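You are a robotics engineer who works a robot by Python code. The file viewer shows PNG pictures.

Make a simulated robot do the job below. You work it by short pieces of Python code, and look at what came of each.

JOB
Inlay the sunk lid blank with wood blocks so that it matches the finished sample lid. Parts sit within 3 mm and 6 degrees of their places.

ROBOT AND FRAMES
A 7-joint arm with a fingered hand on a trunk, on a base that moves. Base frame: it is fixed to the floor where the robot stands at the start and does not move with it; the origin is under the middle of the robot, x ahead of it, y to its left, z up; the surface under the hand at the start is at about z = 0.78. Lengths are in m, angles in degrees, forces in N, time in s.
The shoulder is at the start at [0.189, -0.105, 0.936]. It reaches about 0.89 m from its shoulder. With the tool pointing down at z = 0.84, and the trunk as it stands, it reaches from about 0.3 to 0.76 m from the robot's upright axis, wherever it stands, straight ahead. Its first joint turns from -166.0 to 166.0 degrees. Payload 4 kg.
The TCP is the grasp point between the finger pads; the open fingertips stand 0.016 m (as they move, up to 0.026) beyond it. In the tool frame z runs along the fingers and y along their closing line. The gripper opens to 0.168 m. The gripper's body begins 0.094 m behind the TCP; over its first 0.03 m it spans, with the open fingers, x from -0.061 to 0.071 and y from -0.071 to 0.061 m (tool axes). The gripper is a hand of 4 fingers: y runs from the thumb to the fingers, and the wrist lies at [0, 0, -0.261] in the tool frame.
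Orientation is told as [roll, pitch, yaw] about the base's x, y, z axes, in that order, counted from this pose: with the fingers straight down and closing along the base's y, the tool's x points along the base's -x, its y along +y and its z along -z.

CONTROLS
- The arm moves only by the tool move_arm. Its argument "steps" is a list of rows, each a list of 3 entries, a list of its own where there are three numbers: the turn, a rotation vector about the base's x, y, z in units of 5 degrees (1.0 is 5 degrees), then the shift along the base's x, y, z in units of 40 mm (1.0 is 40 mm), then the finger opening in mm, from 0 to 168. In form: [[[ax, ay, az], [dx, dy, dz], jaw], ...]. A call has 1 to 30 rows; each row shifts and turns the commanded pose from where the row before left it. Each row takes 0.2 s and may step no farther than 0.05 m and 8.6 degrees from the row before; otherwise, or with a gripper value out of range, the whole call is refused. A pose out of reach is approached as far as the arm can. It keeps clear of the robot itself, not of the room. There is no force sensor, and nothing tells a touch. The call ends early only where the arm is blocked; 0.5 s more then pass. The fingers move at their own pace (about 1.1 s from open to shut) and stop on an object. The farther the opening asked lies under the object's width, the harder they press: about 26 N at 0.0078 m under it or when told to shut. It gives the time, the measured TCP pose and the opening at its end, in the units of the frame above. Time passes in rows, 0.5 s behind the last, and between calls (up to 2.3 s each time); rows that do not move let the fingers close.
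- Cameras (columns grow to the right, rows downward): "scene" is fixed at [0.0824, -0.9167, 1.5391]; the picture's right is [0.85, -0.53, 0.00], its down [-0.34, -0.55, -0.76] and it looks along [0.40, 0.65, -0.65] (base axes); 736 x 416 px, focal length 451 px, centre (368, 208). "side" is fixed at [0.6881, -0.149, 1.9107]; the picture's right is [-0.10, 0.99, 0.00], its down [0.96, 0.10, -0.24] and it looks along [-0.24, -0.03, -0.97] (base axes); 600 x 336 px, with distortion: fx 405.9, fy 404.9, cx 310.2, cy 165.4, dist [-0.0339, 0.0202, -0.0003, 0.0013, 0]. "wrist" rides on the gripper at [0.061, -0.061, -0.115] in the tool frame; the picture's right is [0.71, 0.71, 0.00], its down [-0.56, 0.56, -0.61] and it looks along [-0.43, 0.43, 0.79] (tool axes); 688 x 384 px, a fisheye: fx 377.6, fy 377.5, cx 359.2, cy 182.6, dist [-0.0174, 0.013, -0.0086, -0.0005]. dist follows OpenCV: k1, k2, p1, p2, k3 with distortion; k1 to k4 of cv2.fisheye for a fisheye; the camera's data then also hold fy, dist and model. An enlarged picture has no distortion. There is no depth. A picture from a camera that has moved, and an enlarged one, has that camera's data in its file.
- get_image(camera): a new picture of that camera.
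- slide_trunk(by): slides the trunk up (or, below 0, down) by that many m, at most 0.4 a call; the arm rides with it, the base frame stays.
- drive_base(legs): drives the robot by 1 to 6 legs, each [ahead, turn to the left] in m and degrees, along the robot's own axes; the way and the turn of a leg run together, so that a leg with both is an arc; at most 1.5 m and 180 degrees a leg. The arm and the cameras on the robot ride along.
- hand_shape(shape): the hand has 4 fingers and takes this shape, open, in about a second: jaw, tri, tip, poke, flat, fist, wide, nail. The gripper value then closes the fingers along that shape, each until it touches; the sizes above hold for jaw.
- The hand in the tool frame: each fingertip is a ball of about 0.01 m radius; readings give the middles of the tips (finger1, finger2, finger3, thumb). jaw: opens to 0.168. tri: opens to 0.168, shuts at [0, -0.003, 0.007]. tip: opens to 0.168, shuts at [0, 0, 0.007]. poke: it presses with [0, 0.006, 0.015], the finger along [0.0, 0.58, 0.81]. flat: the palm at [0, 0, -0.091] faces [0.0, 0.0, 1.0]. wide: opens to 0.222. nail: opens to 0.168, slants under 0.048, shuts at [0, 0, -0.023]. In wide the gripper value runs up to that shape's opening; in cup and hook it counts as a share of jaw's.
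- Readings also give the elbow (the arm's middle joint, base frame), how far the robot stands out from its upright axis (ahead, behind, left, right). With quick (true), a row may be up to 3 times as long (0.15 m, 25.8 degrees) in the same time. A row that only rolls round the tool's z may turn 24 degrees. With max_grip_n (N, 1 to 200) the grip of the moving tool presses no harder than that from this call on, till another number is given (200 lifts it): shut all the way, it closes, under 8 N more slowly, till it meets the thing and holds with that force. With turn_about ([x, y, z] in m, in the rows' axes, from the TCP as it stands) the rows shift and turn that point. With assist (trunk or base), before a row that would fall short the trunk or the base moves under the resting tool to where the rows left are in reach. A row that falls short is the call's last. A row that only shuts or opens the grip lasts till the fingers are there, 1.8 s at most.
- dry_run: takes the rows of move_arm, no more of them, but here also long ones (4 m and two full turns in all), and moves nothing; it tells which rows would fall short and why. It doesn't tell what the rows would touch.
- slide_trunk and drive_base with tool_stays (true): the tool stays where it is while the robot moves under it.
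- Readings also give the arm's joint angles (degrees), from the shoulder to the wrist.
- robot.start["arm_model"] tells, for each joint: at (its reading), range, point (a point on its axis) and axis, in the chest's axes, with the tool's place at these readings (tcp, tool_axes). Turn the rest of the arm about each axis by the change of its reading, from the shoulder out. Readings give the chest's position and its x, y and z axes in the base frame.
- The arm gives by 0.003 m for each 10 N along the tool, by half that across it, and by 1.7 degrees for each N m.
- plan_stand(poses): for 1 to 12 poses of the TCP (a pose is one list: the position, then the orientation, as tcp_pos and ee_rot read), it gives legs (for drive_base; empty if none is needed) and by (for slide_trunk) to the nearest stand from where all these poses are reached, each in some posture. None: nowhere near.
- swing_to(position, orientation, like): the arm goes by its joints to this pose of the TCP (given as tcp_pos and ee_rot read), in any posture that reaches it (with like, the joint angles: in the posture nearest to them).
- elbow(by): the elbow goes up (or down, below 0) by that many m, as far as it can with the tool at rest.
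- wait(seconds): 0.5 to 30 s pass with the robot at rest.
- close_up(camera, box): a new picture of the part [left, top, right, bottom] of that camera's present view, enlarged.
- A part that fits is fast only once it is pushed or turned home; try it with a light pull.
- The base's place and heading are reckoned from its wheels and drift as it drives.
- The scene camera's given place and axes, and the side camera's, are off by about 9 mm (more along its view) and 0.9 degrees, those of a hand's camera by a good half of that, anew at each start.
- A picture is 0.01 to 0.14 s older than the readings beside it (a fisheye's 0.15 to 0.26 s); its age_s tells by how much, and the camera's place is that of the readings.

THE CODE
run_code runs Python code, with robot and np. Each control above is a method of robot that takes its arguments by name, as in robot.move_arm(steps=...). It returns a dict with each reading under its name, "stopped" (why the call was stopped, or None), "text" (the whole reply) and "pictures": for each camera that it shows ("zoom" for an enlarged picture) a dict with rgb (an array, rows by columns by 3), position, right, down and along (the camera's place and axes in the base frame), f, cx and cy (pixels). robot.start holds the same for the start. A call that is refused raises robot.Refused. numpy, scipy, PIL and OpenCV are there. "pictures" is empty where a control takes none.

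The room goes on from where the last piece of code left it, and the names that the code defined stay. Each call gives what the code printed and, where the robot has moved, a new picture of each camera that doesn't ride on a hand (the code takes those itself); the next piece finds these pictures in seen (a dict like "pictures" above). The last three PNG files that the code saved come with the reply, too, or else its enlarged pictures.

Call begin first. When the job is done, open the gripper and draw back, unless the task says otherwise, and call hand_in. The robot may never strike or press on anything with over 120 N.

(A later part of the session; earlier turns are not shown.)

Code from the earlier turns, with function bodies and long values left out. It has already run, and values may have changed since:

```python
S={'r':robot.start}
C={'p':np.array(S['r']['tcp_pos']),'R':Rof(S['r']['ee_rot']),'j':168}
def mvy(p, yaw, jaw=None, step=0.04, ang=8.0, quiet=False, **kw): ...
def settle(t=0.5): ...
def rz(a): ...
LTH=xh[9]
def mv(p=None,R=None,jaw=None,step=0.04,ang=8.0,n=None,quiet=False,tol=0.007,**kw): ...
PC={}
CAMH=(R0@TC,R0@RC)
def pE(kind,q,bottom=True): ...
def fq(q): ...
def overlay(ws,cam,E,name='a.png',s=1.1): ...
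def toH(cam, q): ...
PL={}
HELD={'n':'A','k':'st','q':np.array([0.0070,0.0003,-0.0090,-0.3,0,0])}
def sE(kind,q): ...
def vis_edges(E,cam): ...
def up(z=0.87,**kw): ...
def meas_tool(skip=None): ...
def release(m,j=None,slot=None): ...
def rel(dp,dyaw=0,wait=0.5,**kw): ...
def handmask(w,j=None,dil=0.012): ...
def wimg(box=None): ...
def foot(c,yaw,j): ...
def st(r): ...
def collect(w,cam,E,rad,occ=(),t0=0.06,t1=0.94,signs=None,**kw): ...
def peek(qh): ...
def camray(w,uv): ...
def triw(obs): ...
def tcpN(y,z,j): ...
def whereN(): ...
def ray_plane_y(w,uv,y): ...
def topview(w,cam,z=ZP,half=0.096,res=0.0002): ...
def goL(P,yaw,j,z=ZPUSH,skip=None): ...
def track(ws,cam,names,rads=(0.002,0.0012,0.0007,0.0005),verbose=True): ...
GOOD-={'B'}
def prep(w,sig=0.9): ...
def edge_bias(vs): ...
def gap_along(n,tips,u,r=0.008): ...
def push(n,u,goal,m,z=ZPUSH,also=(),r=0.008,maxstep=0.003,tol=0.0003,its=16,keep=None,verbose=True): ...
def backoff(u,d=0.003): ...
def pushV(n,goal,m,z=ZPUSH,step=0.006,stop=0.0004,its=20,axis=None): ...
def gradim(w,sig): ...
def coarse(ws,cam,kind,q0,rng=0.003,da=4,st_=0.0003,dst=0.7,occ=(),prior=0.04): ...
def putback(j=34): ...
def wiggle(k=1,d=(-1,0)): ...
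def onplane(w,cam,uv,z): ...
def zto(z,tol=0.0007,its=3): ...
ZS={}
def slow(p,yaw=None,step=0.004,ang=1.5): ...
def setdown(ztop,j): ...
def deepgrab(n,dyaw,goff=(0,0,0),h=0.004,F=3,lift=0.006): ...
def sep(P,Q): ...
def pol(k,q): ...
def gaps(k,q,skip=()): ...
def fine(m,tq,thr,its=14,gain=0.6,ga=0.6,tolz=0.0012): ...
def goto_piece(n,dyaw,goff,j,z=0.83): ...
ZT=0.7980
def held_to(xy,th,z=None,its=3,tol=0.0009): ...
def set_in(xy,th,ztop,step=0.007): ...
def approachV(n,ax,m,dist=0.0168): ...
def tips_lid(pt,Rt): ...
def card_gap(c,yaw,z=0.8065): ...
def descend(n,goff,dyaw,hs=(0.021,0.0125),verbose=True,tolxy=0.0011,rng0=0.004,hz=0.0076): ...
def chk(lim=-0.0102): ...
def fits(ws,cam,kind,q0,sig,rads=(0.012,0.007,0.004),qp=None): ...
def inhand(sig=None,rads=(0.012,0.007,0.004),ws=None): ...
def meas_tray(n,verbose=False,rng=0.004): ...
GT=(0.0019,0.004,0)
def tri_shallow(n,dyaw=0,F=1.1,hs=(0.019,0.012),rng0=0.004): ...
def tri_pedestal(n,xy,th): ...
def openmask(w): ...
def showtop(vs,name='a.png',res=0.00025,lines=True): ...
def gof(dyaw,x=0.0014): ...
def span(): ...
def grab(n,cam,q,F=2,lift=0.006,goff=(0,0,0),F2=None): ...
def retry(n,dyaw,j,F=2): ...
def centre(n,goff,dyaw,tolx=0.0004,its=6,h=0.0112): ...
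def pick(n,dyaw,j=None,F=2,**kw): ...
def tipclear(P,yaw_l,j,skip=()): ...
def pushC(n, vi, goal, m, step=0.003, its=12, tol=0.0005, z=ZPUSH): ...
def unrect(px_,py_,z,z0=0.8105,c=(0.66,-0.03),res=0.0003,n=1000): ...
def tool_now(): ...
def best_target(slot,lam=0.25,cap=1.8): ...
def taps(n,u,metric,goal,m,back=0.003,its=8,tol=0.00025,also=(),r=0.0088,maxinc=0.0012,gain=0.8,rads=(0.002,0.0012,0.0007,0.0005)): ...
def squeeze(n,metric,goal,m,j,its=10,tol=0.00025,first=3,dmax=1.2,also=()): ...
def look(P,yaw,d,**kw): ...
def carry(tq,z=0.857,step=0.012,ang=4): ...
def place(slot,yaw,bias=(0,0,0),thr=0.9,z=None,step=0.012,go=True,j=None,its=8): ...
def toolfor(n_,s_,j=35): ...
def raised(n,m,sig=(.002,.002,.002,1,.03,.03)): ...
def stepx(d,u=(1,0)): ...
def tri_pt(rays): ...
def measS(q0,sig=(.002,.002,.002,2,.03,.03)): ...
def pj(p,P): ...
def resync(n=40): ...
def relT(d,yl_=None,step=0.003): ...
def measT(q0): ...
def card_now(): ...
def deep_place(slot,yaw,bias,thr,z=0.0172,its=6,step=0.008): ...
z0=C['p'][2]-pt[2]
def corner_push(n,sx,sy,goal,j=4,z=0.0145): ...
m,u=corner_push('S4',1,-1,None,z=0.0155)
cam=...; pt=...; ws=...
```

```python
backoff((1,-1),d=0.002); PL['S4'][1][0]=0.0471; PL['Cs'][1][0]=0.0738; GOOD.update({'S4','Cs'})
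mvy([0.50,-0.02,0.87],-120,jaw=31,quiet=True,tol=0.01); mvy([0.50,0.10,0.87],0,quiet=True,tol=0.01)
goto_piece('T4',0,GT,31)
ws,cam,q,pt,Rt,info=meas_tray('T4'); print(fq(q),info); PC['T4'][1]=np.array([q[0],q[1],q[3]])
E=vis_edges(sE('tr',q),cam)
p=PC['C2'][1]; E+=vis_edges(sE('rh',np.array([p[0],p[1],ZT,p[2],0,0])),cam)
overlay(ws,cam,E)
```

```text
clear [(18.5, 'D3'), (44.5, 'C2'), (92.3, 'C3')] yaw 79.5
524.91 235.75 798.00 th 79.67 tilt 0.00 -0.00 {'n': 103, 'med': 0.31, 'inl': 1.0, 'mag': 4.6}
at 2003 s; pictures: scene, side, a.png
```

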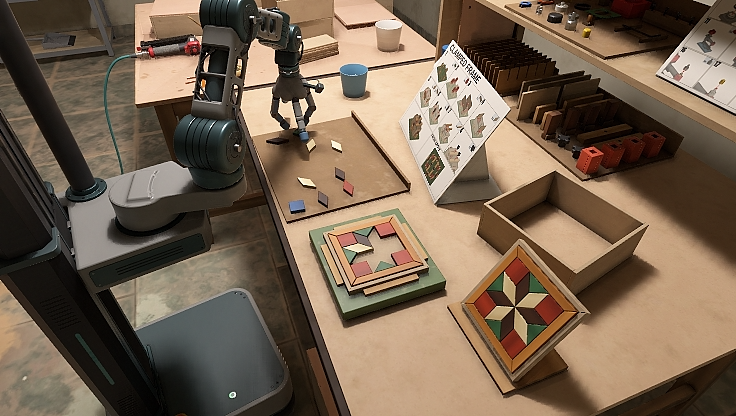

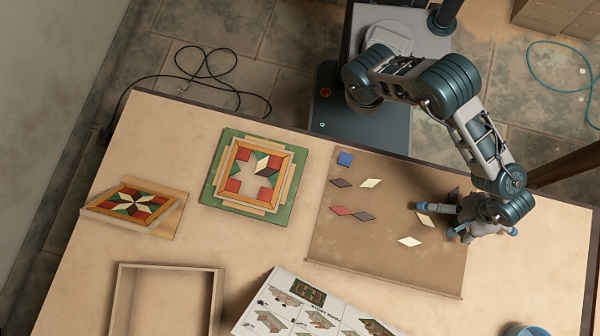

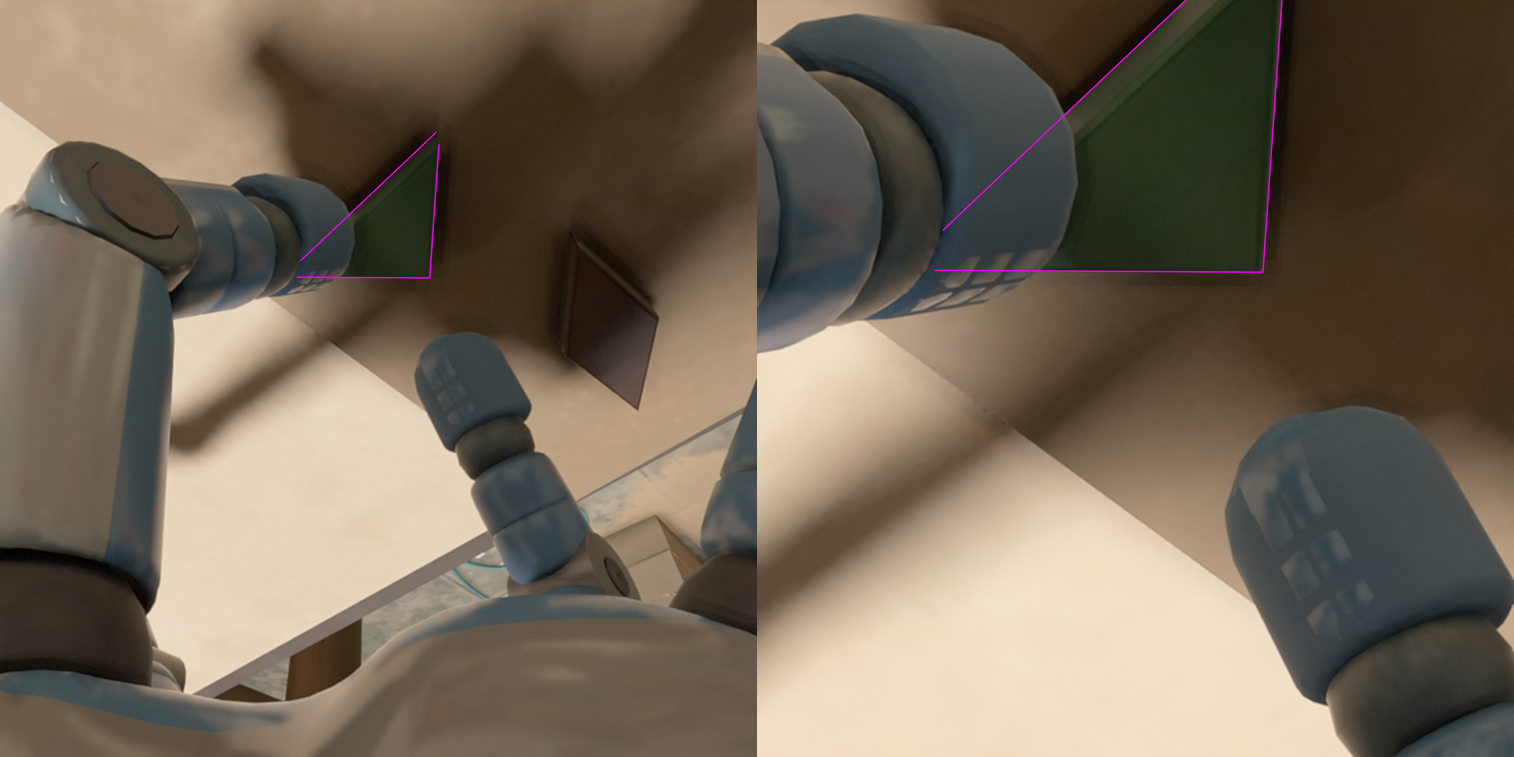

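```python
p0=C['p'].copy(); p=PC['C2'][1]
mvy([p[0]+0.003,p[1],0.83],C['yaw'],step=0.012,quiet=True); settle()
PC['C2'][1][0]+=0.002
ws,cam,q,pt,Rt,info=meas_tray('C2'); print(fq(q),info); PC['C2'][1]=np.array([q[0],q[1],q[3]]); overlay(ws,cam,vis_edges(sE('rh',q),cam),'b.png')
mvy(p0,C['yaw'],step=0.012,quiet=True); settle()
tri_shallow('T4')
```

```text
526.25 147.41 798.00 th 55.61 tilt 0.00 -0.00 {'n': 151, 'med': 0.13, 'inl': 1.0, 'mag': 13.8}
 tool in piece [ 4.35  3.19 31.84] 0.17 z 0.8298 jump [-1.1 -1.4 -0.1] 101 1.0
 tool in piece [ 2.18 -0.55 19.4 ] -0.66 z 0.8174 jump [-0.4  2.1  0.9] 130 0.82
 tool in piece [ 1.53  0.34 18.39] 0.24 z 0.8164 jump [-1.  -0.9 -0.4] 129 0.95
 tool in piece [ 0.48  0.02 18.66] 0.36 z 0.8167 jump [ 0.3  0.1 -0.2] 128 0.99
 tool in piece [-0.44  0.44 11.43] -0.1 z 0.8094 jump [ 1.2 -0.2 -0.1] 126 1.0
 tool in piece [-0.1   0.74  9.71] 0.07 z 0.8077 jump [-0.5 -0.3 -0.1] 130 1.0
 tool in piece [-0.1   0.74  9.71] -0.06 z 0.8077 130 0.99
 tool in piece [-1.34  0.17  8.57] -0.08 z 0.8066 136 0.96
 tool in piece [-0.18 -0.93  9.95] 0.13 z 0.8080 137 0.97
 tool in piece [0.19 0.12 8.63] 0.06 z 0.8066 136 0.97
-2.11 -4.14 -8.70 th 0.06 tilt -0.12 0.16 t 2017.1 w 31.5 f2 25.2 7.8 th -24.3 6.9 f1 123.4 -12.7 f3 -123.8 -12.6 z 0.8062
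   t 2018.9 w 24.6 f2 21.2 7.0 th -21.6 6.2 f1 122.4 -11.4 f3 -122.2 -11.7 z 0.8063 -2.43 -4.41 -8.70 th 0.66 tilt -0.11 -0.34 114 1.0
   t 2020.4 w 24.6 f2 21.2 7.0 th -21.6 6.2 f1 122.4 -11.4 f3 -122.2 -11.7 z 0.8069 -2.48 -4.47 -8.69 th 0.62 tilt -0.12 -0.33 114 1.0
   t 2021.8 w 24.6 f2 21.2 7.0 th -21.6 6.2 f1 122.4 -11.4 f3 -122.2 -11.7 z 0.8090 -2.45 -4.48 -8.69 th 0.84 tilt -0.01 -0.17 114 0.99
   t 2023.2 w 24.6 f2 21.2 7.0 th -21.6 6.2 f1 122.4 -11.4 f3 -122.2 -11.7 z 0.8088 -2.48 -4.48 -8.68 th 0.68 tilt -0.09 -0.30 114 0.99
   t 2025.0 w 24.6 f2 21.2 7.0 th -21.6 6.2 f1 122.4 -11.4 f3 -122.2 -11.7 z 0.8152 -2.32 -4.56 -8.68 th 0.51 tilt -0.10 -0.25 113 0.96
at 2025 s; pictures: scene, side, b.png, a.png
```

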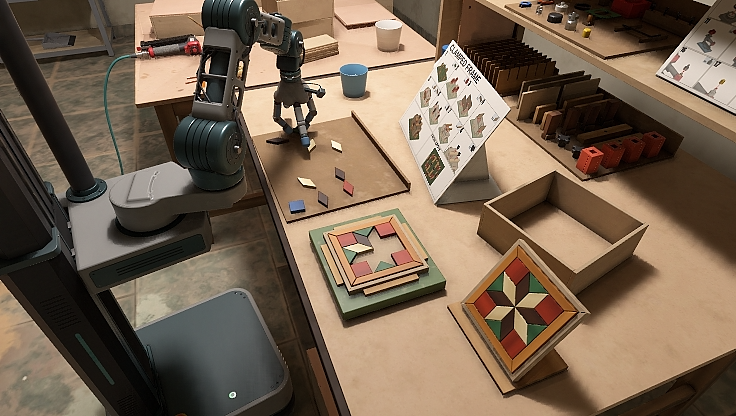

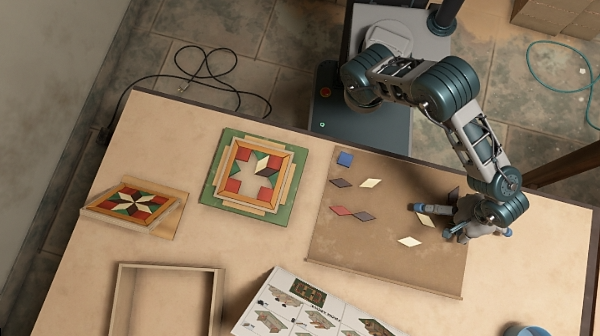

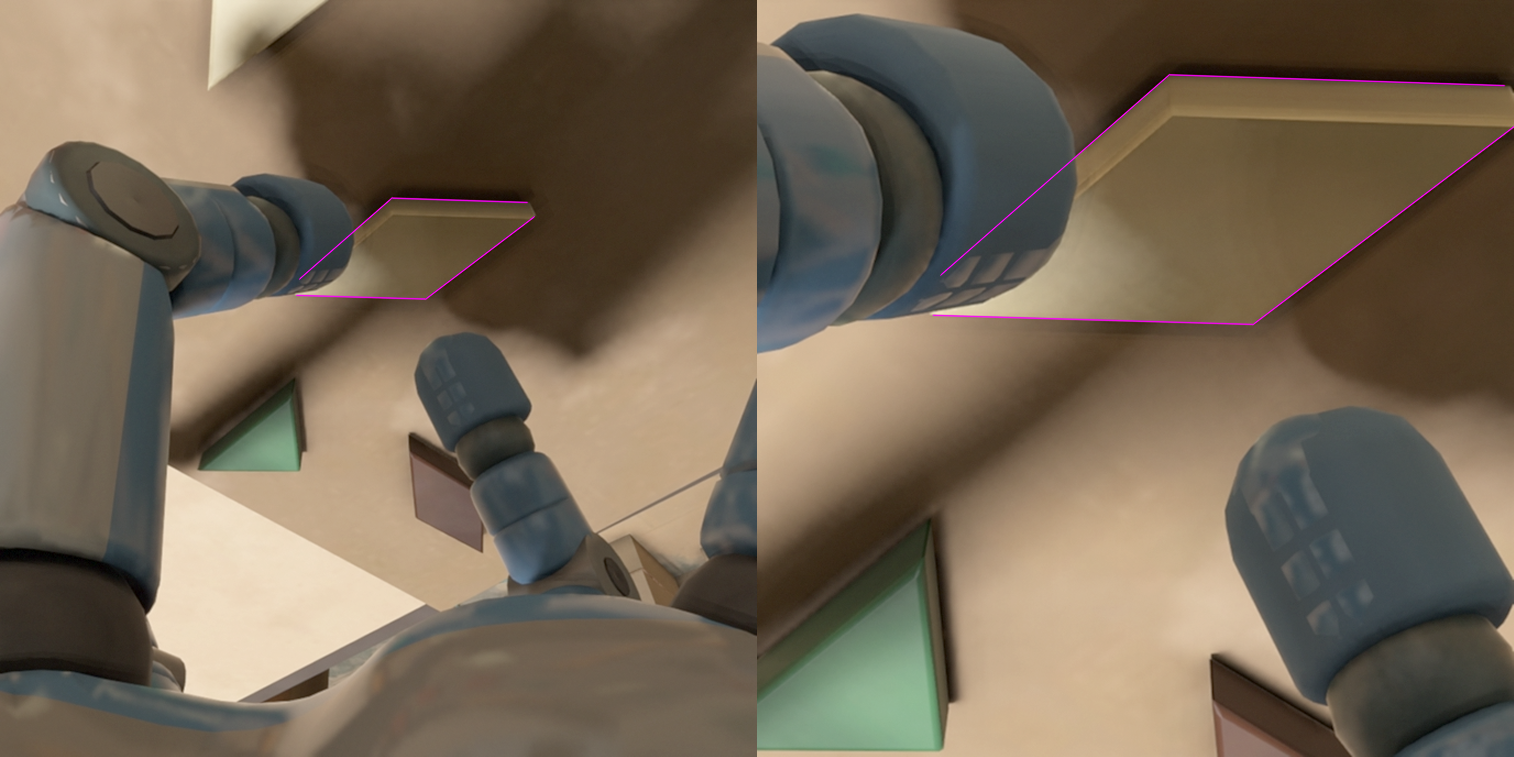

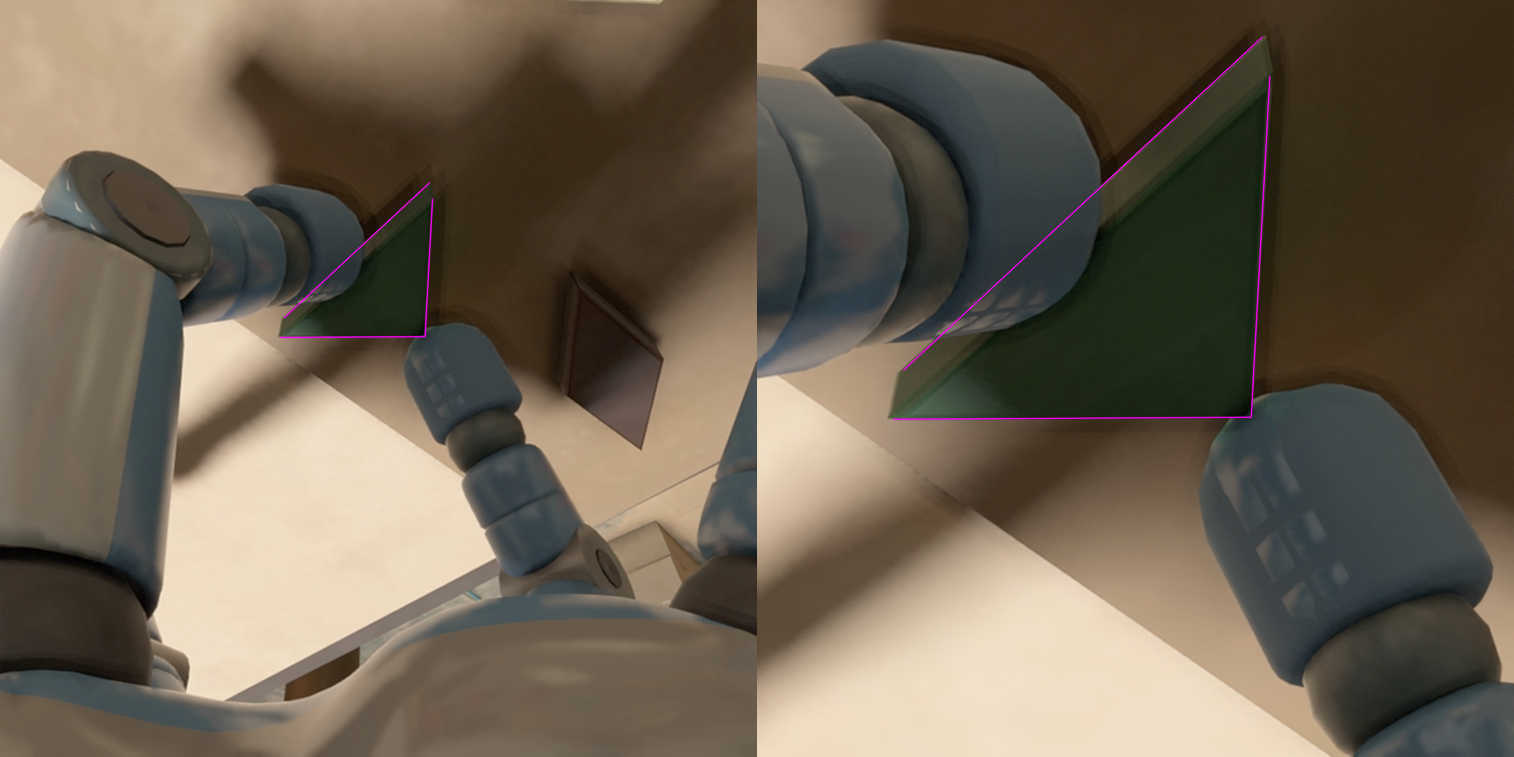

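```python
p=PC['C2'][1]; xy=p[:2]+0.0160*np.array([np.cos(np.radians(p[2])),np.sin(np.radians(p[2]))]); th=p[2]+22.5
slow([C['p'][0],C['p'][1],0.8205],step=0.002)
held_to(xy,th); setdown(ZT+0.009,33)
ws,cam,q,pt,Rt,info=meas_tray('T4'); print(fq(q),info); PC['T4'][1]=np.array([q[0],q[1],q[3]]); overlay(ws,cam,vis_edges(sE('tr',q),cam),'b.png')
rel([0,0,0.012],step=0.003,wait=0); up(0.85)
GT2=np.array([-0.0017,0.004,0]); c=q[:2]+(rz(q[3])@GT2)[:2]
mvy([c[0],c[1],0.85],q[3]-180,quiet=True,tol=0.01); mvy([c[0],c[1],0.838],C['yaw'],step=0.006,quiet=True); settle()
ws,cam,q,pt,Rt,info=meas_tray('T4',rng=0.005); print(fq(q),info); overlay(ws,cam,vis_edges(sE('tr',q),cam))
```

```text
t 2026.4 w 24.6 f2 21.2 7.0 th -21.6 6.2 f1 122.4 -11.4 f3 -122.2 -11.7 z 0.8202 -2.12 -4.66 -8.68 th 0.59 tilt -0.01 0.03 114 1.0
  held 524.38 234.85 811.77 th 80.40 tilt 0.04 0.14
   t 2031.0 w 24.6 f2 21.2 7.0 th -21.6 6.2 f1 122.4 -11.4 f3 -122.2 -11.7 z 0.8188 -2.14 -4.64 -8.68 th 0.54 tilt -0.08 -0.05 114 0.98
  held 535.95 162.27 809.99 th 78.36 tilt 0.30 0.07
   t 2032.0 w 24.6 f2 21.2 7.0 th -21.6 6.2 f1 122.4 -11.4 f3 -122.2 -11.7 z 0.8202 -2.09 -4.60 -8.69 th 0.44 tilt -0.05 0.10 114 0.99
  held 535.85 161.05 811.82 th 77.64 tilt 0.16 0.04
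down 532.97 162.02 808.18 th 77.38 tilt 0.11 0.10 t 2033.4 w 24.6 f2 21.2 7.0 th -21.6 6.2 f1 122.4 -11.4 f3 -122.2 -11.7 z 0.8169
532.47 162.49 807.00 th 77.86 tilt 0.00 -0.00 {'n': 143, 'med': 0.28, 'inl': 0.97, 'mag': 6.1}
535.55 164.10 807.00 th 77.48 tilt 0.00 -0.00 {'n': 162, 'med': 0.24, 'inl': 0.99, 'mag': 3.9}
at 2044 s; pictures: scene, side, b.png, a.png
```

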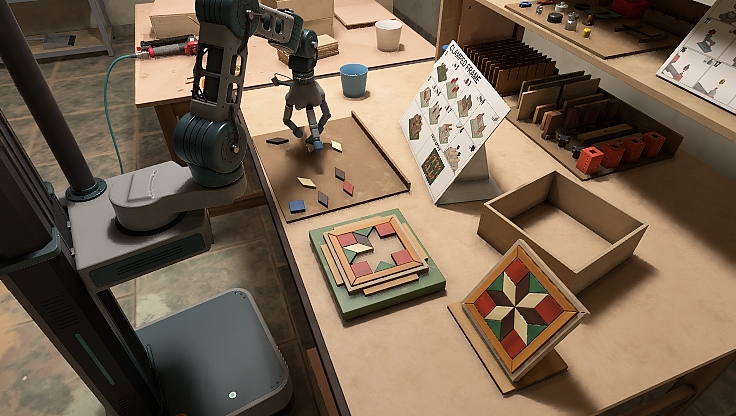

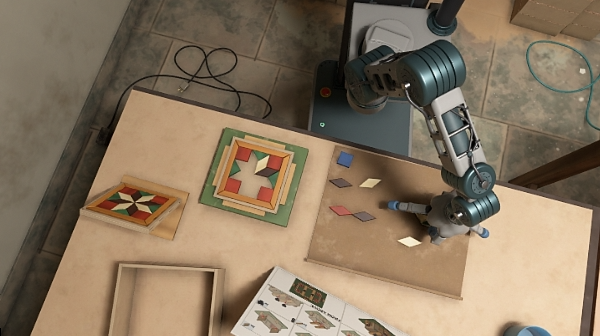

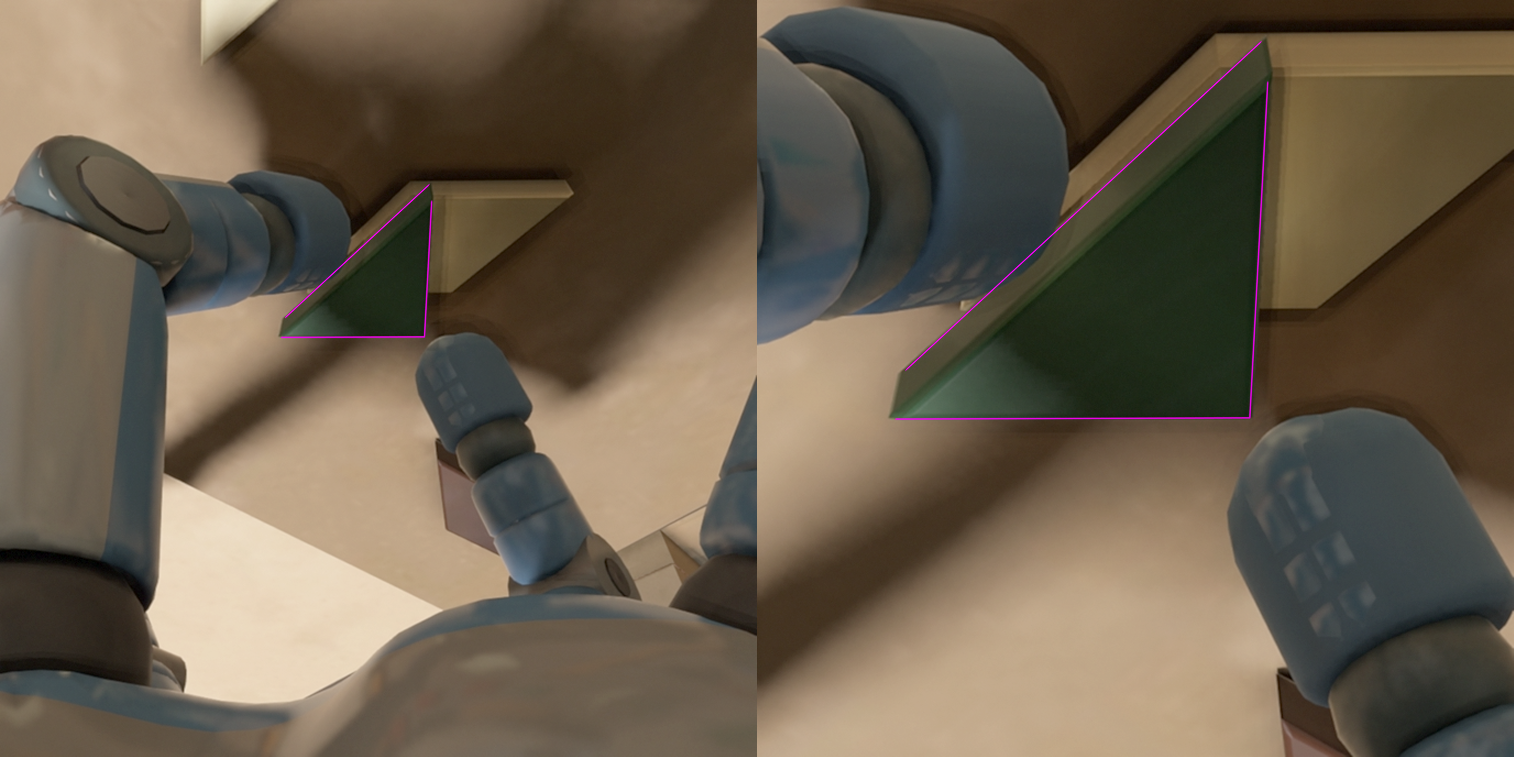

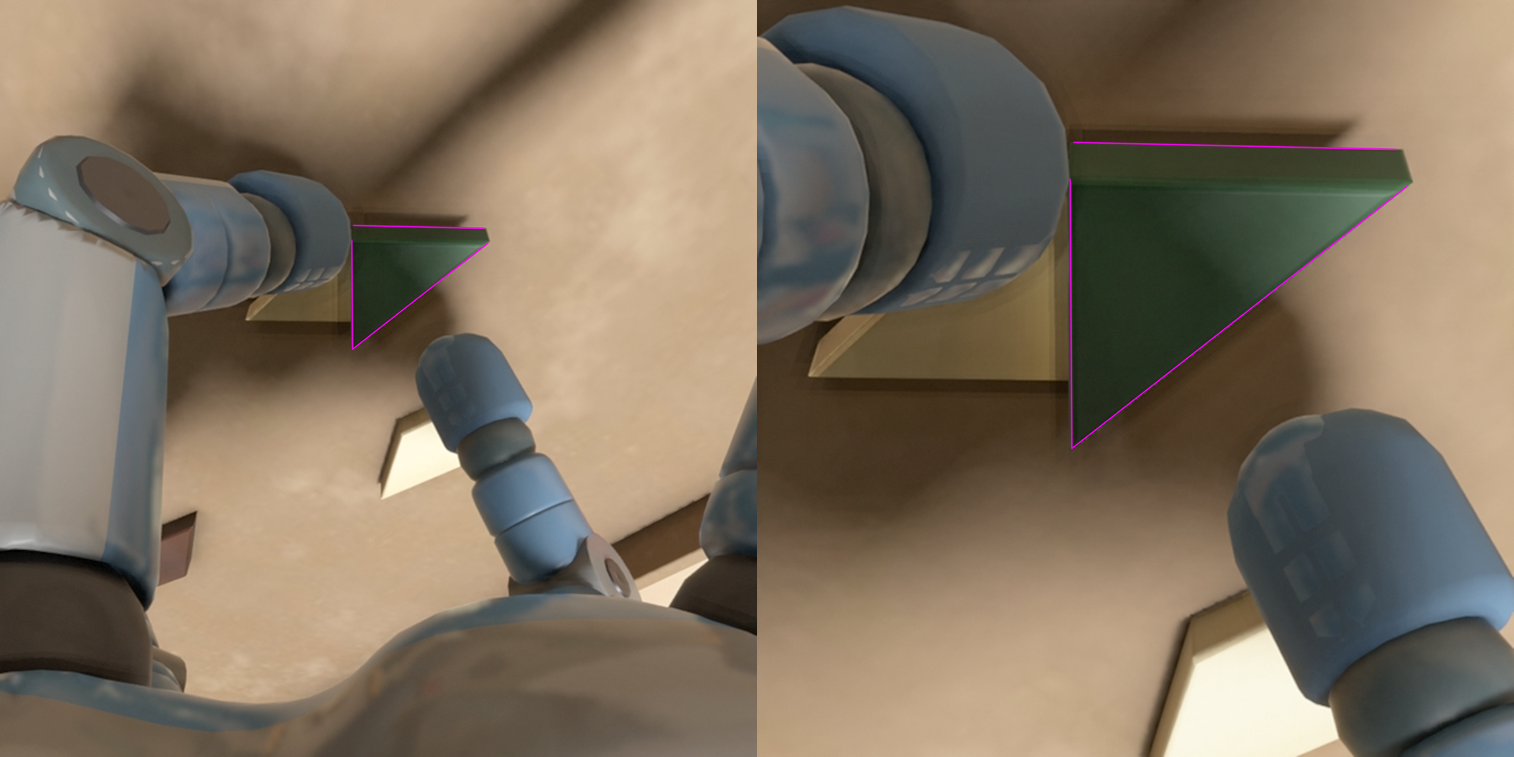

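```python
PC['T4'][1]=np.array([q[0],q[1],q[3]])
ws,cam,q=descend('T4',GT2,180,tolxy=0.0009,hz=0.0095,hs=(0.019,0.012),rng0=0.002)
ws,cam,q=centre('T4',GT2,180,h=0.0048,its=9,tolx=0.0004); overlay(ws,cam,vis_edges(sE('tr',q),cam),'b.png')
HELD.clear(); HELD.update(n='T4',k='tr',q=toH(cam,q)); print(fq(HELD['q']),st(S['r']))
assert -0.0062<HELD['q'][2]<-0.003 and abs(HELD['q'][0]+0.0017)<0.0006
r=mv(jaw=0,n=1,quiet=True,max_grip_n=1.1); settle(1.0); ws=chk()
ws=slow(C['p']+[0,0,0.003],step=0.001); settle(1.5); ws=chk(); overlay(ws,CAMH,vis_edges(sE('tr',HELD['q']),CAMH))
```

```text
tool in piece [ 2.51  1.9  32.11] 0.86 z 0.8391 jump [0. 0. 0.] 162 0.98
 tool in piece [ 1.66  1.16 16.95] -0.33 z 0.8240 jump [-0.2 -1.2  0.2] 164 0.99
 tool in piece [ 0.45  0.72 20.51] -0.24 z 0.8275 jump [-0.6 -0.2 -0. ] 164 0.93
 tool in piece [ 0.66  0.53 11.88] 0.17 z 0.8189 jump [0.2 0.1 0.1] 164 0.93
 tool in piece [ 0.41 -0.63  9.46] 0.15 z 0.8165 jump [-0.4  0.1  0. ] 164 0.99
 tool in piece [ 0.41 -0.63  9.46] -0.14 z 0.8165 164 0.99
 tool in piece [-0.51  0.63  7.03] -0.13 z 0.8140 157 0.9
 tool in piece [-0.49  0.53  4.61] -0.08 z 0.8116 149 0.96
 tool in piece [-0.47  0.49  4.71] -0.07 z 0.8117 149 0.97
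 tool in piece [-1.05 -0.98  2.71] -0.17 z 0.8097 152 0.97
 tool in piece [ 1.51 -0.22  5.53] -0.08 z 0.8125 156 0.92
 tool in piece [0.69 0.12 5.45] -0.04 z 0.8125 154 0.97
 tool in piece [-0.2   0.45  4.31] 0.01 z 0.8113 148 0.95
-1.93 4.46 -4.28 th -179.99 tilt 0.20 0.41 t 2055.5 w 32.7 f2 26.1 7.6 th -26.2 6.2 f1 124.0 -12.3 f3 -123.7 -11.9 z 0.8107
   t 2057.6 w 25.2 f2 21.1 6.9 th -22.2 6.3 f1 121.5 -11.2 f3 -121.8 -11.4 z 0.8107 -1.74 4.38 -4.28 th -180.54 tilt 0.23 0.12 127 0.92
   t 2059.0 w 25.2 f2 21.1 6.9 th -22.2 6.3 f1 121.5 -11.2 f3 -121.8 -11.4 z 0.8145 -1.83 4.46 -4.28 th -180.66 tilt 0.17 0.18 126 0.72
   t 2060.5 w 25.2 f2 21.1 6.9 th -22.2 6.3 f1 121.5 -11.2 f3 -121.8 -11.4 z 0.8145 -1.84 4.44 -4.27 th -180.67 tilt 0.19 0.17 126 0.72
at 2061 s; pictures: scene, side, b.png, a.png
```

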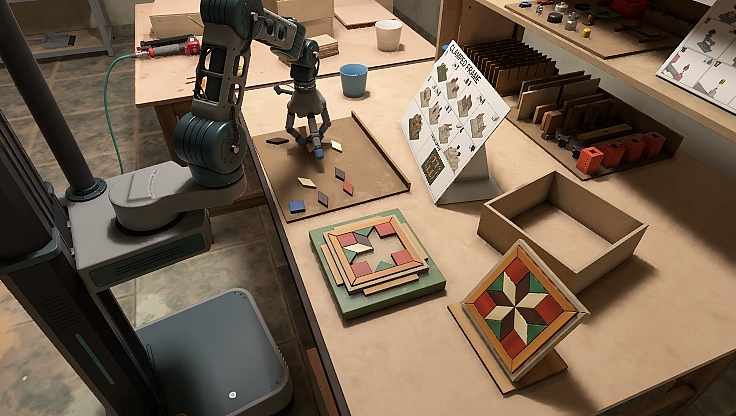

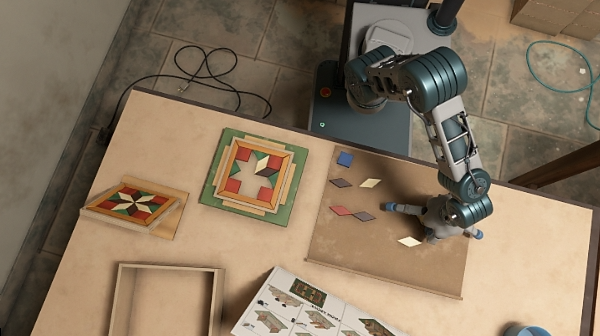

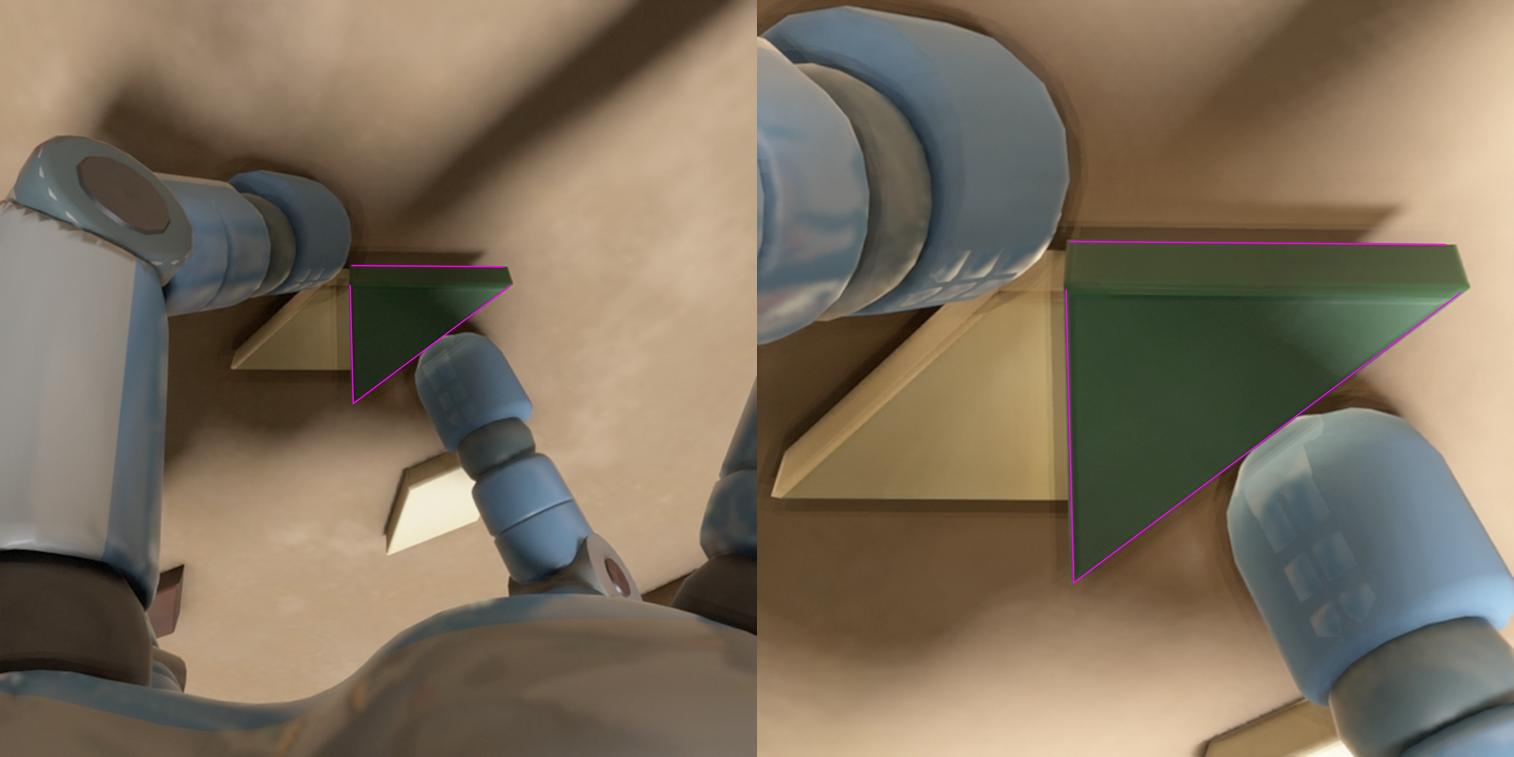

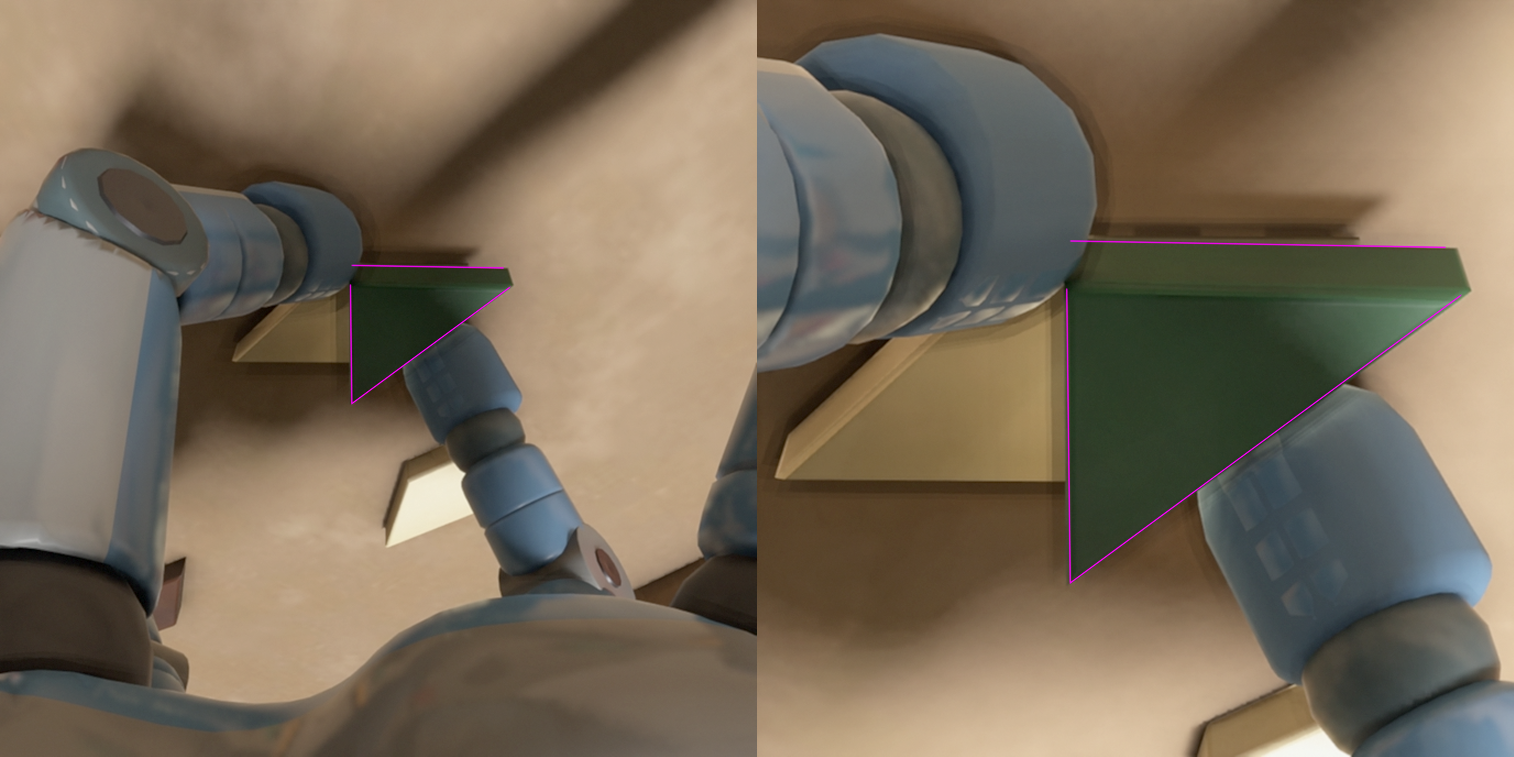

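```python
slow([C['p'][0],C['p'][1],0.8235],step=0.002)
m,ok=deep_place('tr0',-99.8,(-2.2,0.45,0),1.6,z=0.0192,step=0.007)
```

```text
t 2062.3 w 25.2 f2 21.1 6.9 th -22.2 6.3 f1 121.5 -11.2 f3 -121.8 -11.4 z 0.8245 -1.95 4.45 -4.27 th -180.94 tilt 0.21 0.08 126 0.9
   t 2071.1 w 25.2 f2 21.1 6.9 th -22.2 6.3 f1 121.5 -11.2 f3 -121.8 -11.4 z 0.8586 -1.97 4.45 -4.26 th -181.09 tilt 0.12 0.09 127 0.97
yaw -98.8 t 2080.7 w 25.2 f2 21.1 6.9 th -22.2 6.3 f1 121.5 -11.2 f3 -121.8 -11.4 z 0.8576
 lid 55.02 4.74 25.50 th 89.88 tilt -0.24 -0.40 | hand -2.01 4.51 -4.26 -181.3 127 0.94
 lid 53.71 0.17 20.74 th 89.94 tilt -0.23 -0.50 | hand -2.02 4.53 -4.26 -181.3 127 0.94
 lid 53.81 1.40 19.76 th 89.98 tilt -0.22 -0.48 | hand -2.02 4.53 -4.25 -181.3 127 0.94
    gaps [(1.4, 'S3'), (3.34, 'S4'), (3.78, 'Cs')]
 lid 53.80 1.40 19.80 th 89.97 tilt -0.21 -0.48 | hand -2.03 4.53 -4.25 -181.3 127 0.94
    gaps [(1.4, 'S3'), (3.34, 'S4'), (3.78, 'Cs')]
 lid 54.38 -1.23 19.51 th 89.90 tilt -0.26 -0.50 | hand -2.04 4.52 -4.25 -181.3 127 0.94
    gaps [(0.69, 'S4'), (3.18, 'Cs')]
 lid 53.91 0.08 19.47 th 89.92 tilt -0.25 -0.56 | hand -2.03 4.52 -4.24 -181.3 127 0.94
    gaps [(2.01, 'S4'), (2.73, 'S3'), (3.65, 'Cs')]
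True {'n': 545, 'med': 0.3, 'inl': 0.79, 'dx': array([-0.67, -0.27,  1.21, -3.08,  0.33,  0.94])}
at 2087 s; pictures: scene, side, a.png
```

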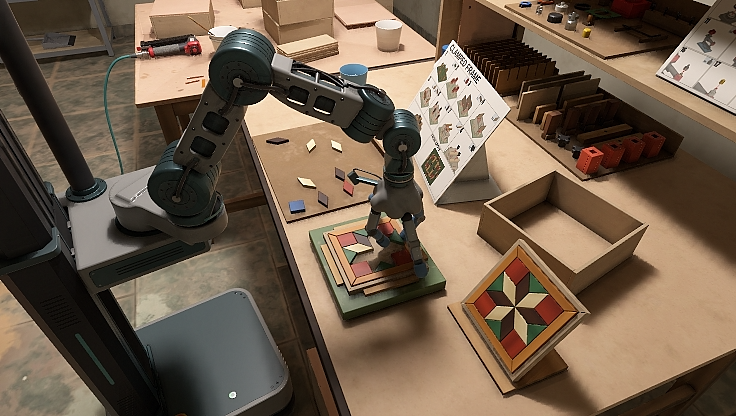

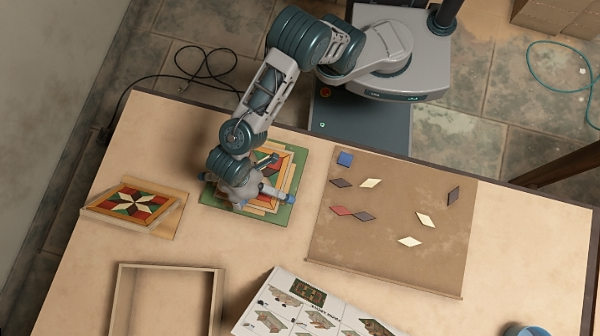

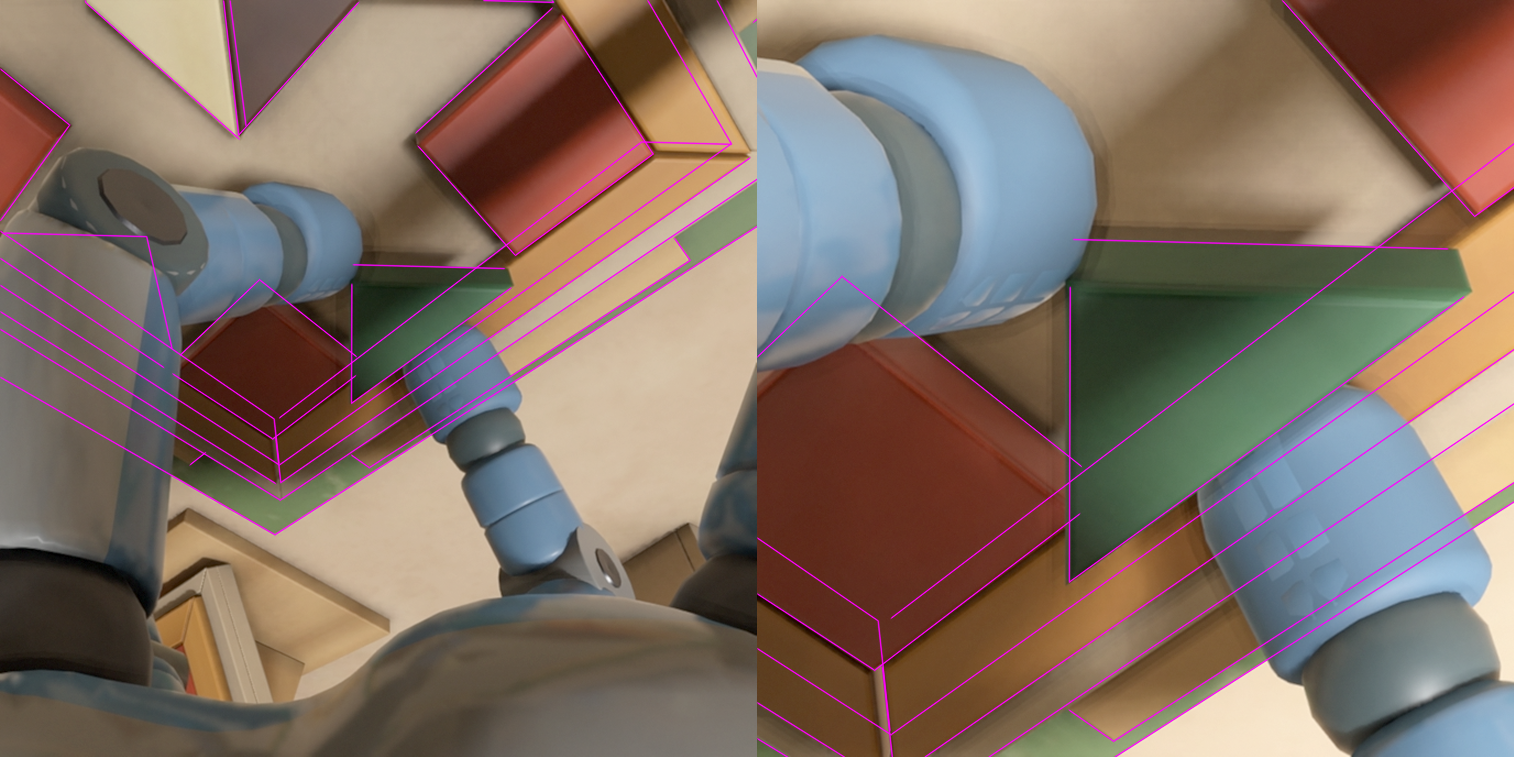

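```python
ws,cam=release(m,slot='tr0',j=36); ZS.pop('T4',None); print(gaps('tr',PL['T4'][1],skip=('T4',)))
```

```text
T4 53.52 0.23 4.00 th 87.58 tilt 0.00 0.00 n 112 med 0.06 inl 0.99 | off -2.66 0.23 (2.67) -2.42 deg
 release shift in hand axes -0.22 -0.51, -2.34 deg; fall 15.5; cam moved [-0.05 -0.08 -0.08]
[(1.85, 'S4'), (2.95, 'S3'), (2.99, 'Cs')]
at 2089 s; pictures: scene, side, b.png
```

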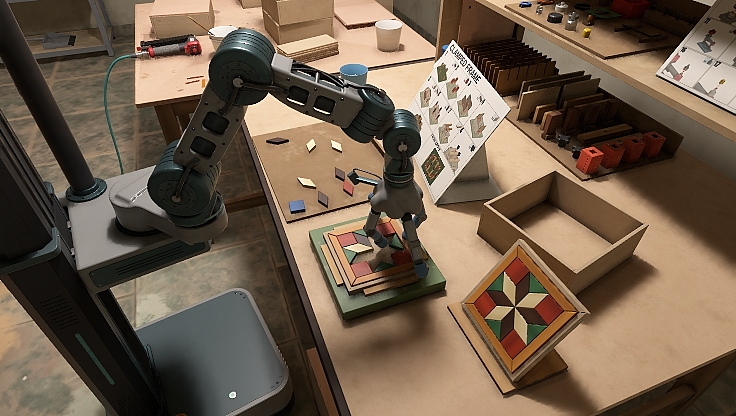

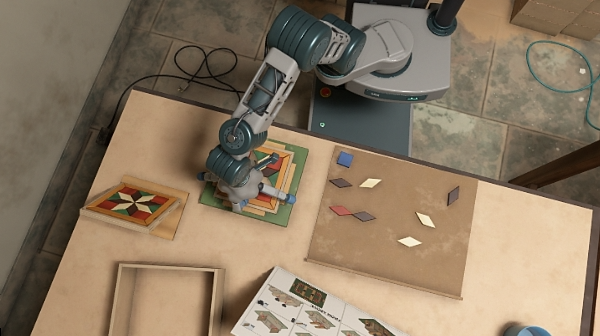

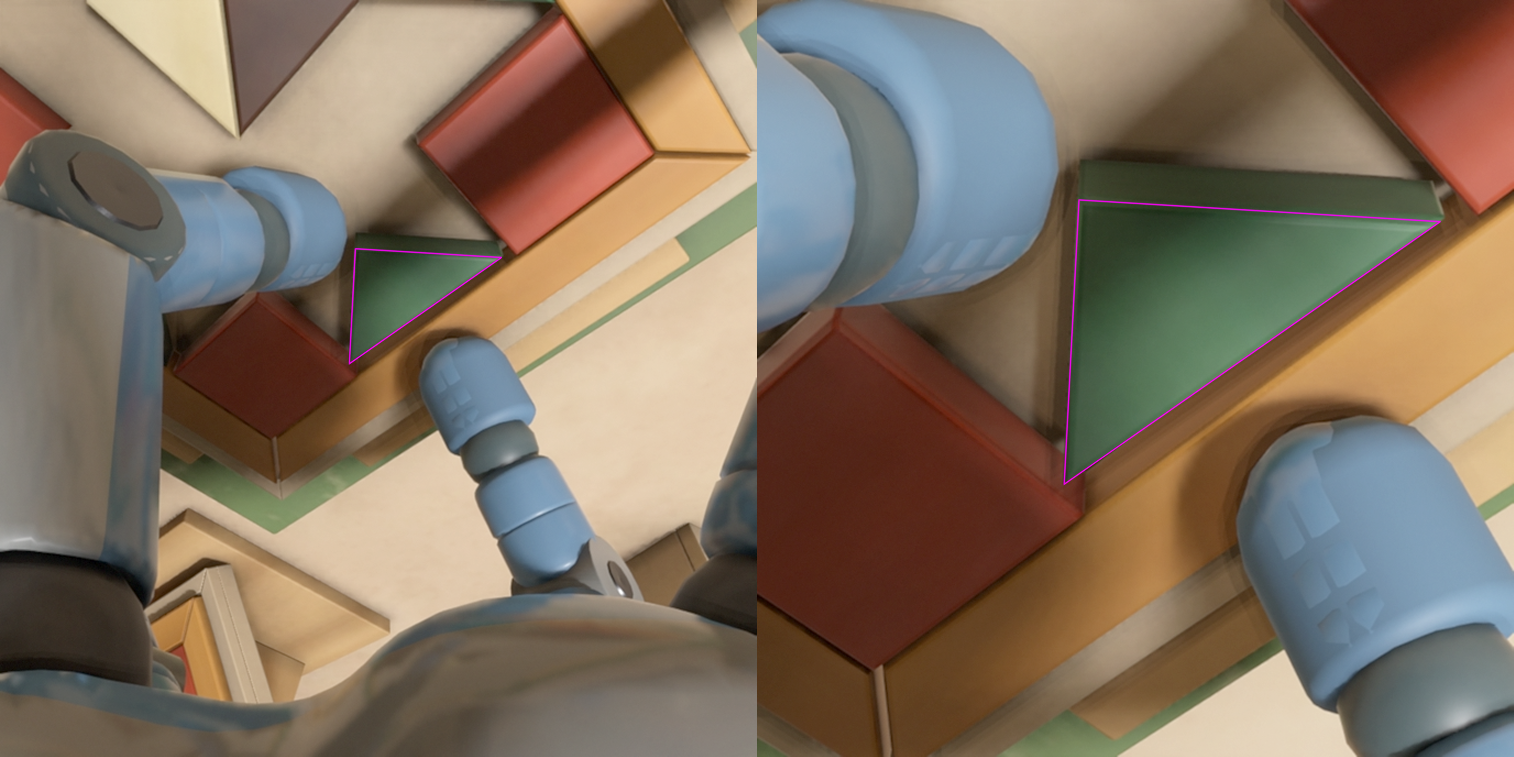

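```python
rel([0,0,0.008],step=0.004,wait=0); mv(n=1,quiet=True,max_grip_n=10)
P=np.array([0.0535-0.0195-0.003,0.0008]); print(tipclear(P,-180,4))
m=goL(P,LTH-180,4,skip='T4'); track(m[0],m[1],['T4'])
ws,cam,pt,Rt=m
for i in range(12):
    q=PL['T4'][1]; rem=0.0571-q[0]
    if rem<0.0003 or pt[0]>0.0400: break
    d=0.003 if i==0 else min(0.0012,max(0.0005,0.6*rem))
    rel(rz(LTH)@np.r_[d,0.5*(0.0005-pt[1]),0.5*(0.0152-pt[2])],step=0.001); ws,cam,pt,Rt=meas_tool(); print((pt*1000).round(1),end=' '); track(ws,cam,['T4'])
overlay(ws,cam,pE('tr',PL['T4'][1],False))
```

```text
[(10.6, 'T4'), (10.9, 'T4'), (16.8, 'S3'), (17.6, 'S4')]
at [31.65  0.83 15.4 ] {'n': 625, 'med': 0.34, 'inl': 0.81, 'dx': array([-1.05,  0.61,  1.14,  0.41,  0.29, -1.66])}
T4 53.57 0.36 4.00 th 87.71 tilt 0.00 0.00 n 135 med 0.18 inl 0.96 | off -2.61 0.36 (2.63) -2.29 deg
[35.3  0.2 13.9] T4 53.20 2.09 4.00 th 88.06 tilt 0.00 0.00 n 83 med 0.73 inl 0.53 | off -2.98 2.09 (3.64) -1.94 deg
[36.1  0.4 15.4] T4 52.97 2.05 4.00 th 89.07 tilt 0.00 0.00 n 83 med 0.57 inl 0.69 | off -3.21 2.05 (3.81) -0.93 deg
[37.4  0.9 15.3] T4 54.01 3.00 4.00 th 89.14 tilt 0.00 0.00 n 84 med 0.13 inl 0.98 | off -2.18 3.00 (3.71) -0.86 deg
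[38.4  0.5 15.2] T4 54.68 3.15 4.00 th 89.79 tilt 0.00 0.00 n 76 med 0.12 inl 0.88 | off -1.50 3.15 (3.49) -0.21 deg
[39.5 -0.7 14.3] T4 55.35 2.81 4.00 th 90.02 tilt 0.00 0.00 n 70 med 0.24 inl 1.00 | off -0.83 2.81 (2.93) 0.02 deg
[39.8 -0.2 14.6] T4 55.36 2.30 4.00 th 89.85 tilt 0.00 0.00 n 81 med 0.25 inl 0.75 | off -0.82 2.30 (2.44) -0.15 deg
[41.4  0.2 15.9] T4 55.31 2.84 4.00 th 90.08 tilt 0.00 0.00 n 16 med 0.01 inl 0.94 | off -0.87 2.84 (2.97) 0.08 deg
at 2106 s; pictures: scene, side, a.png
```

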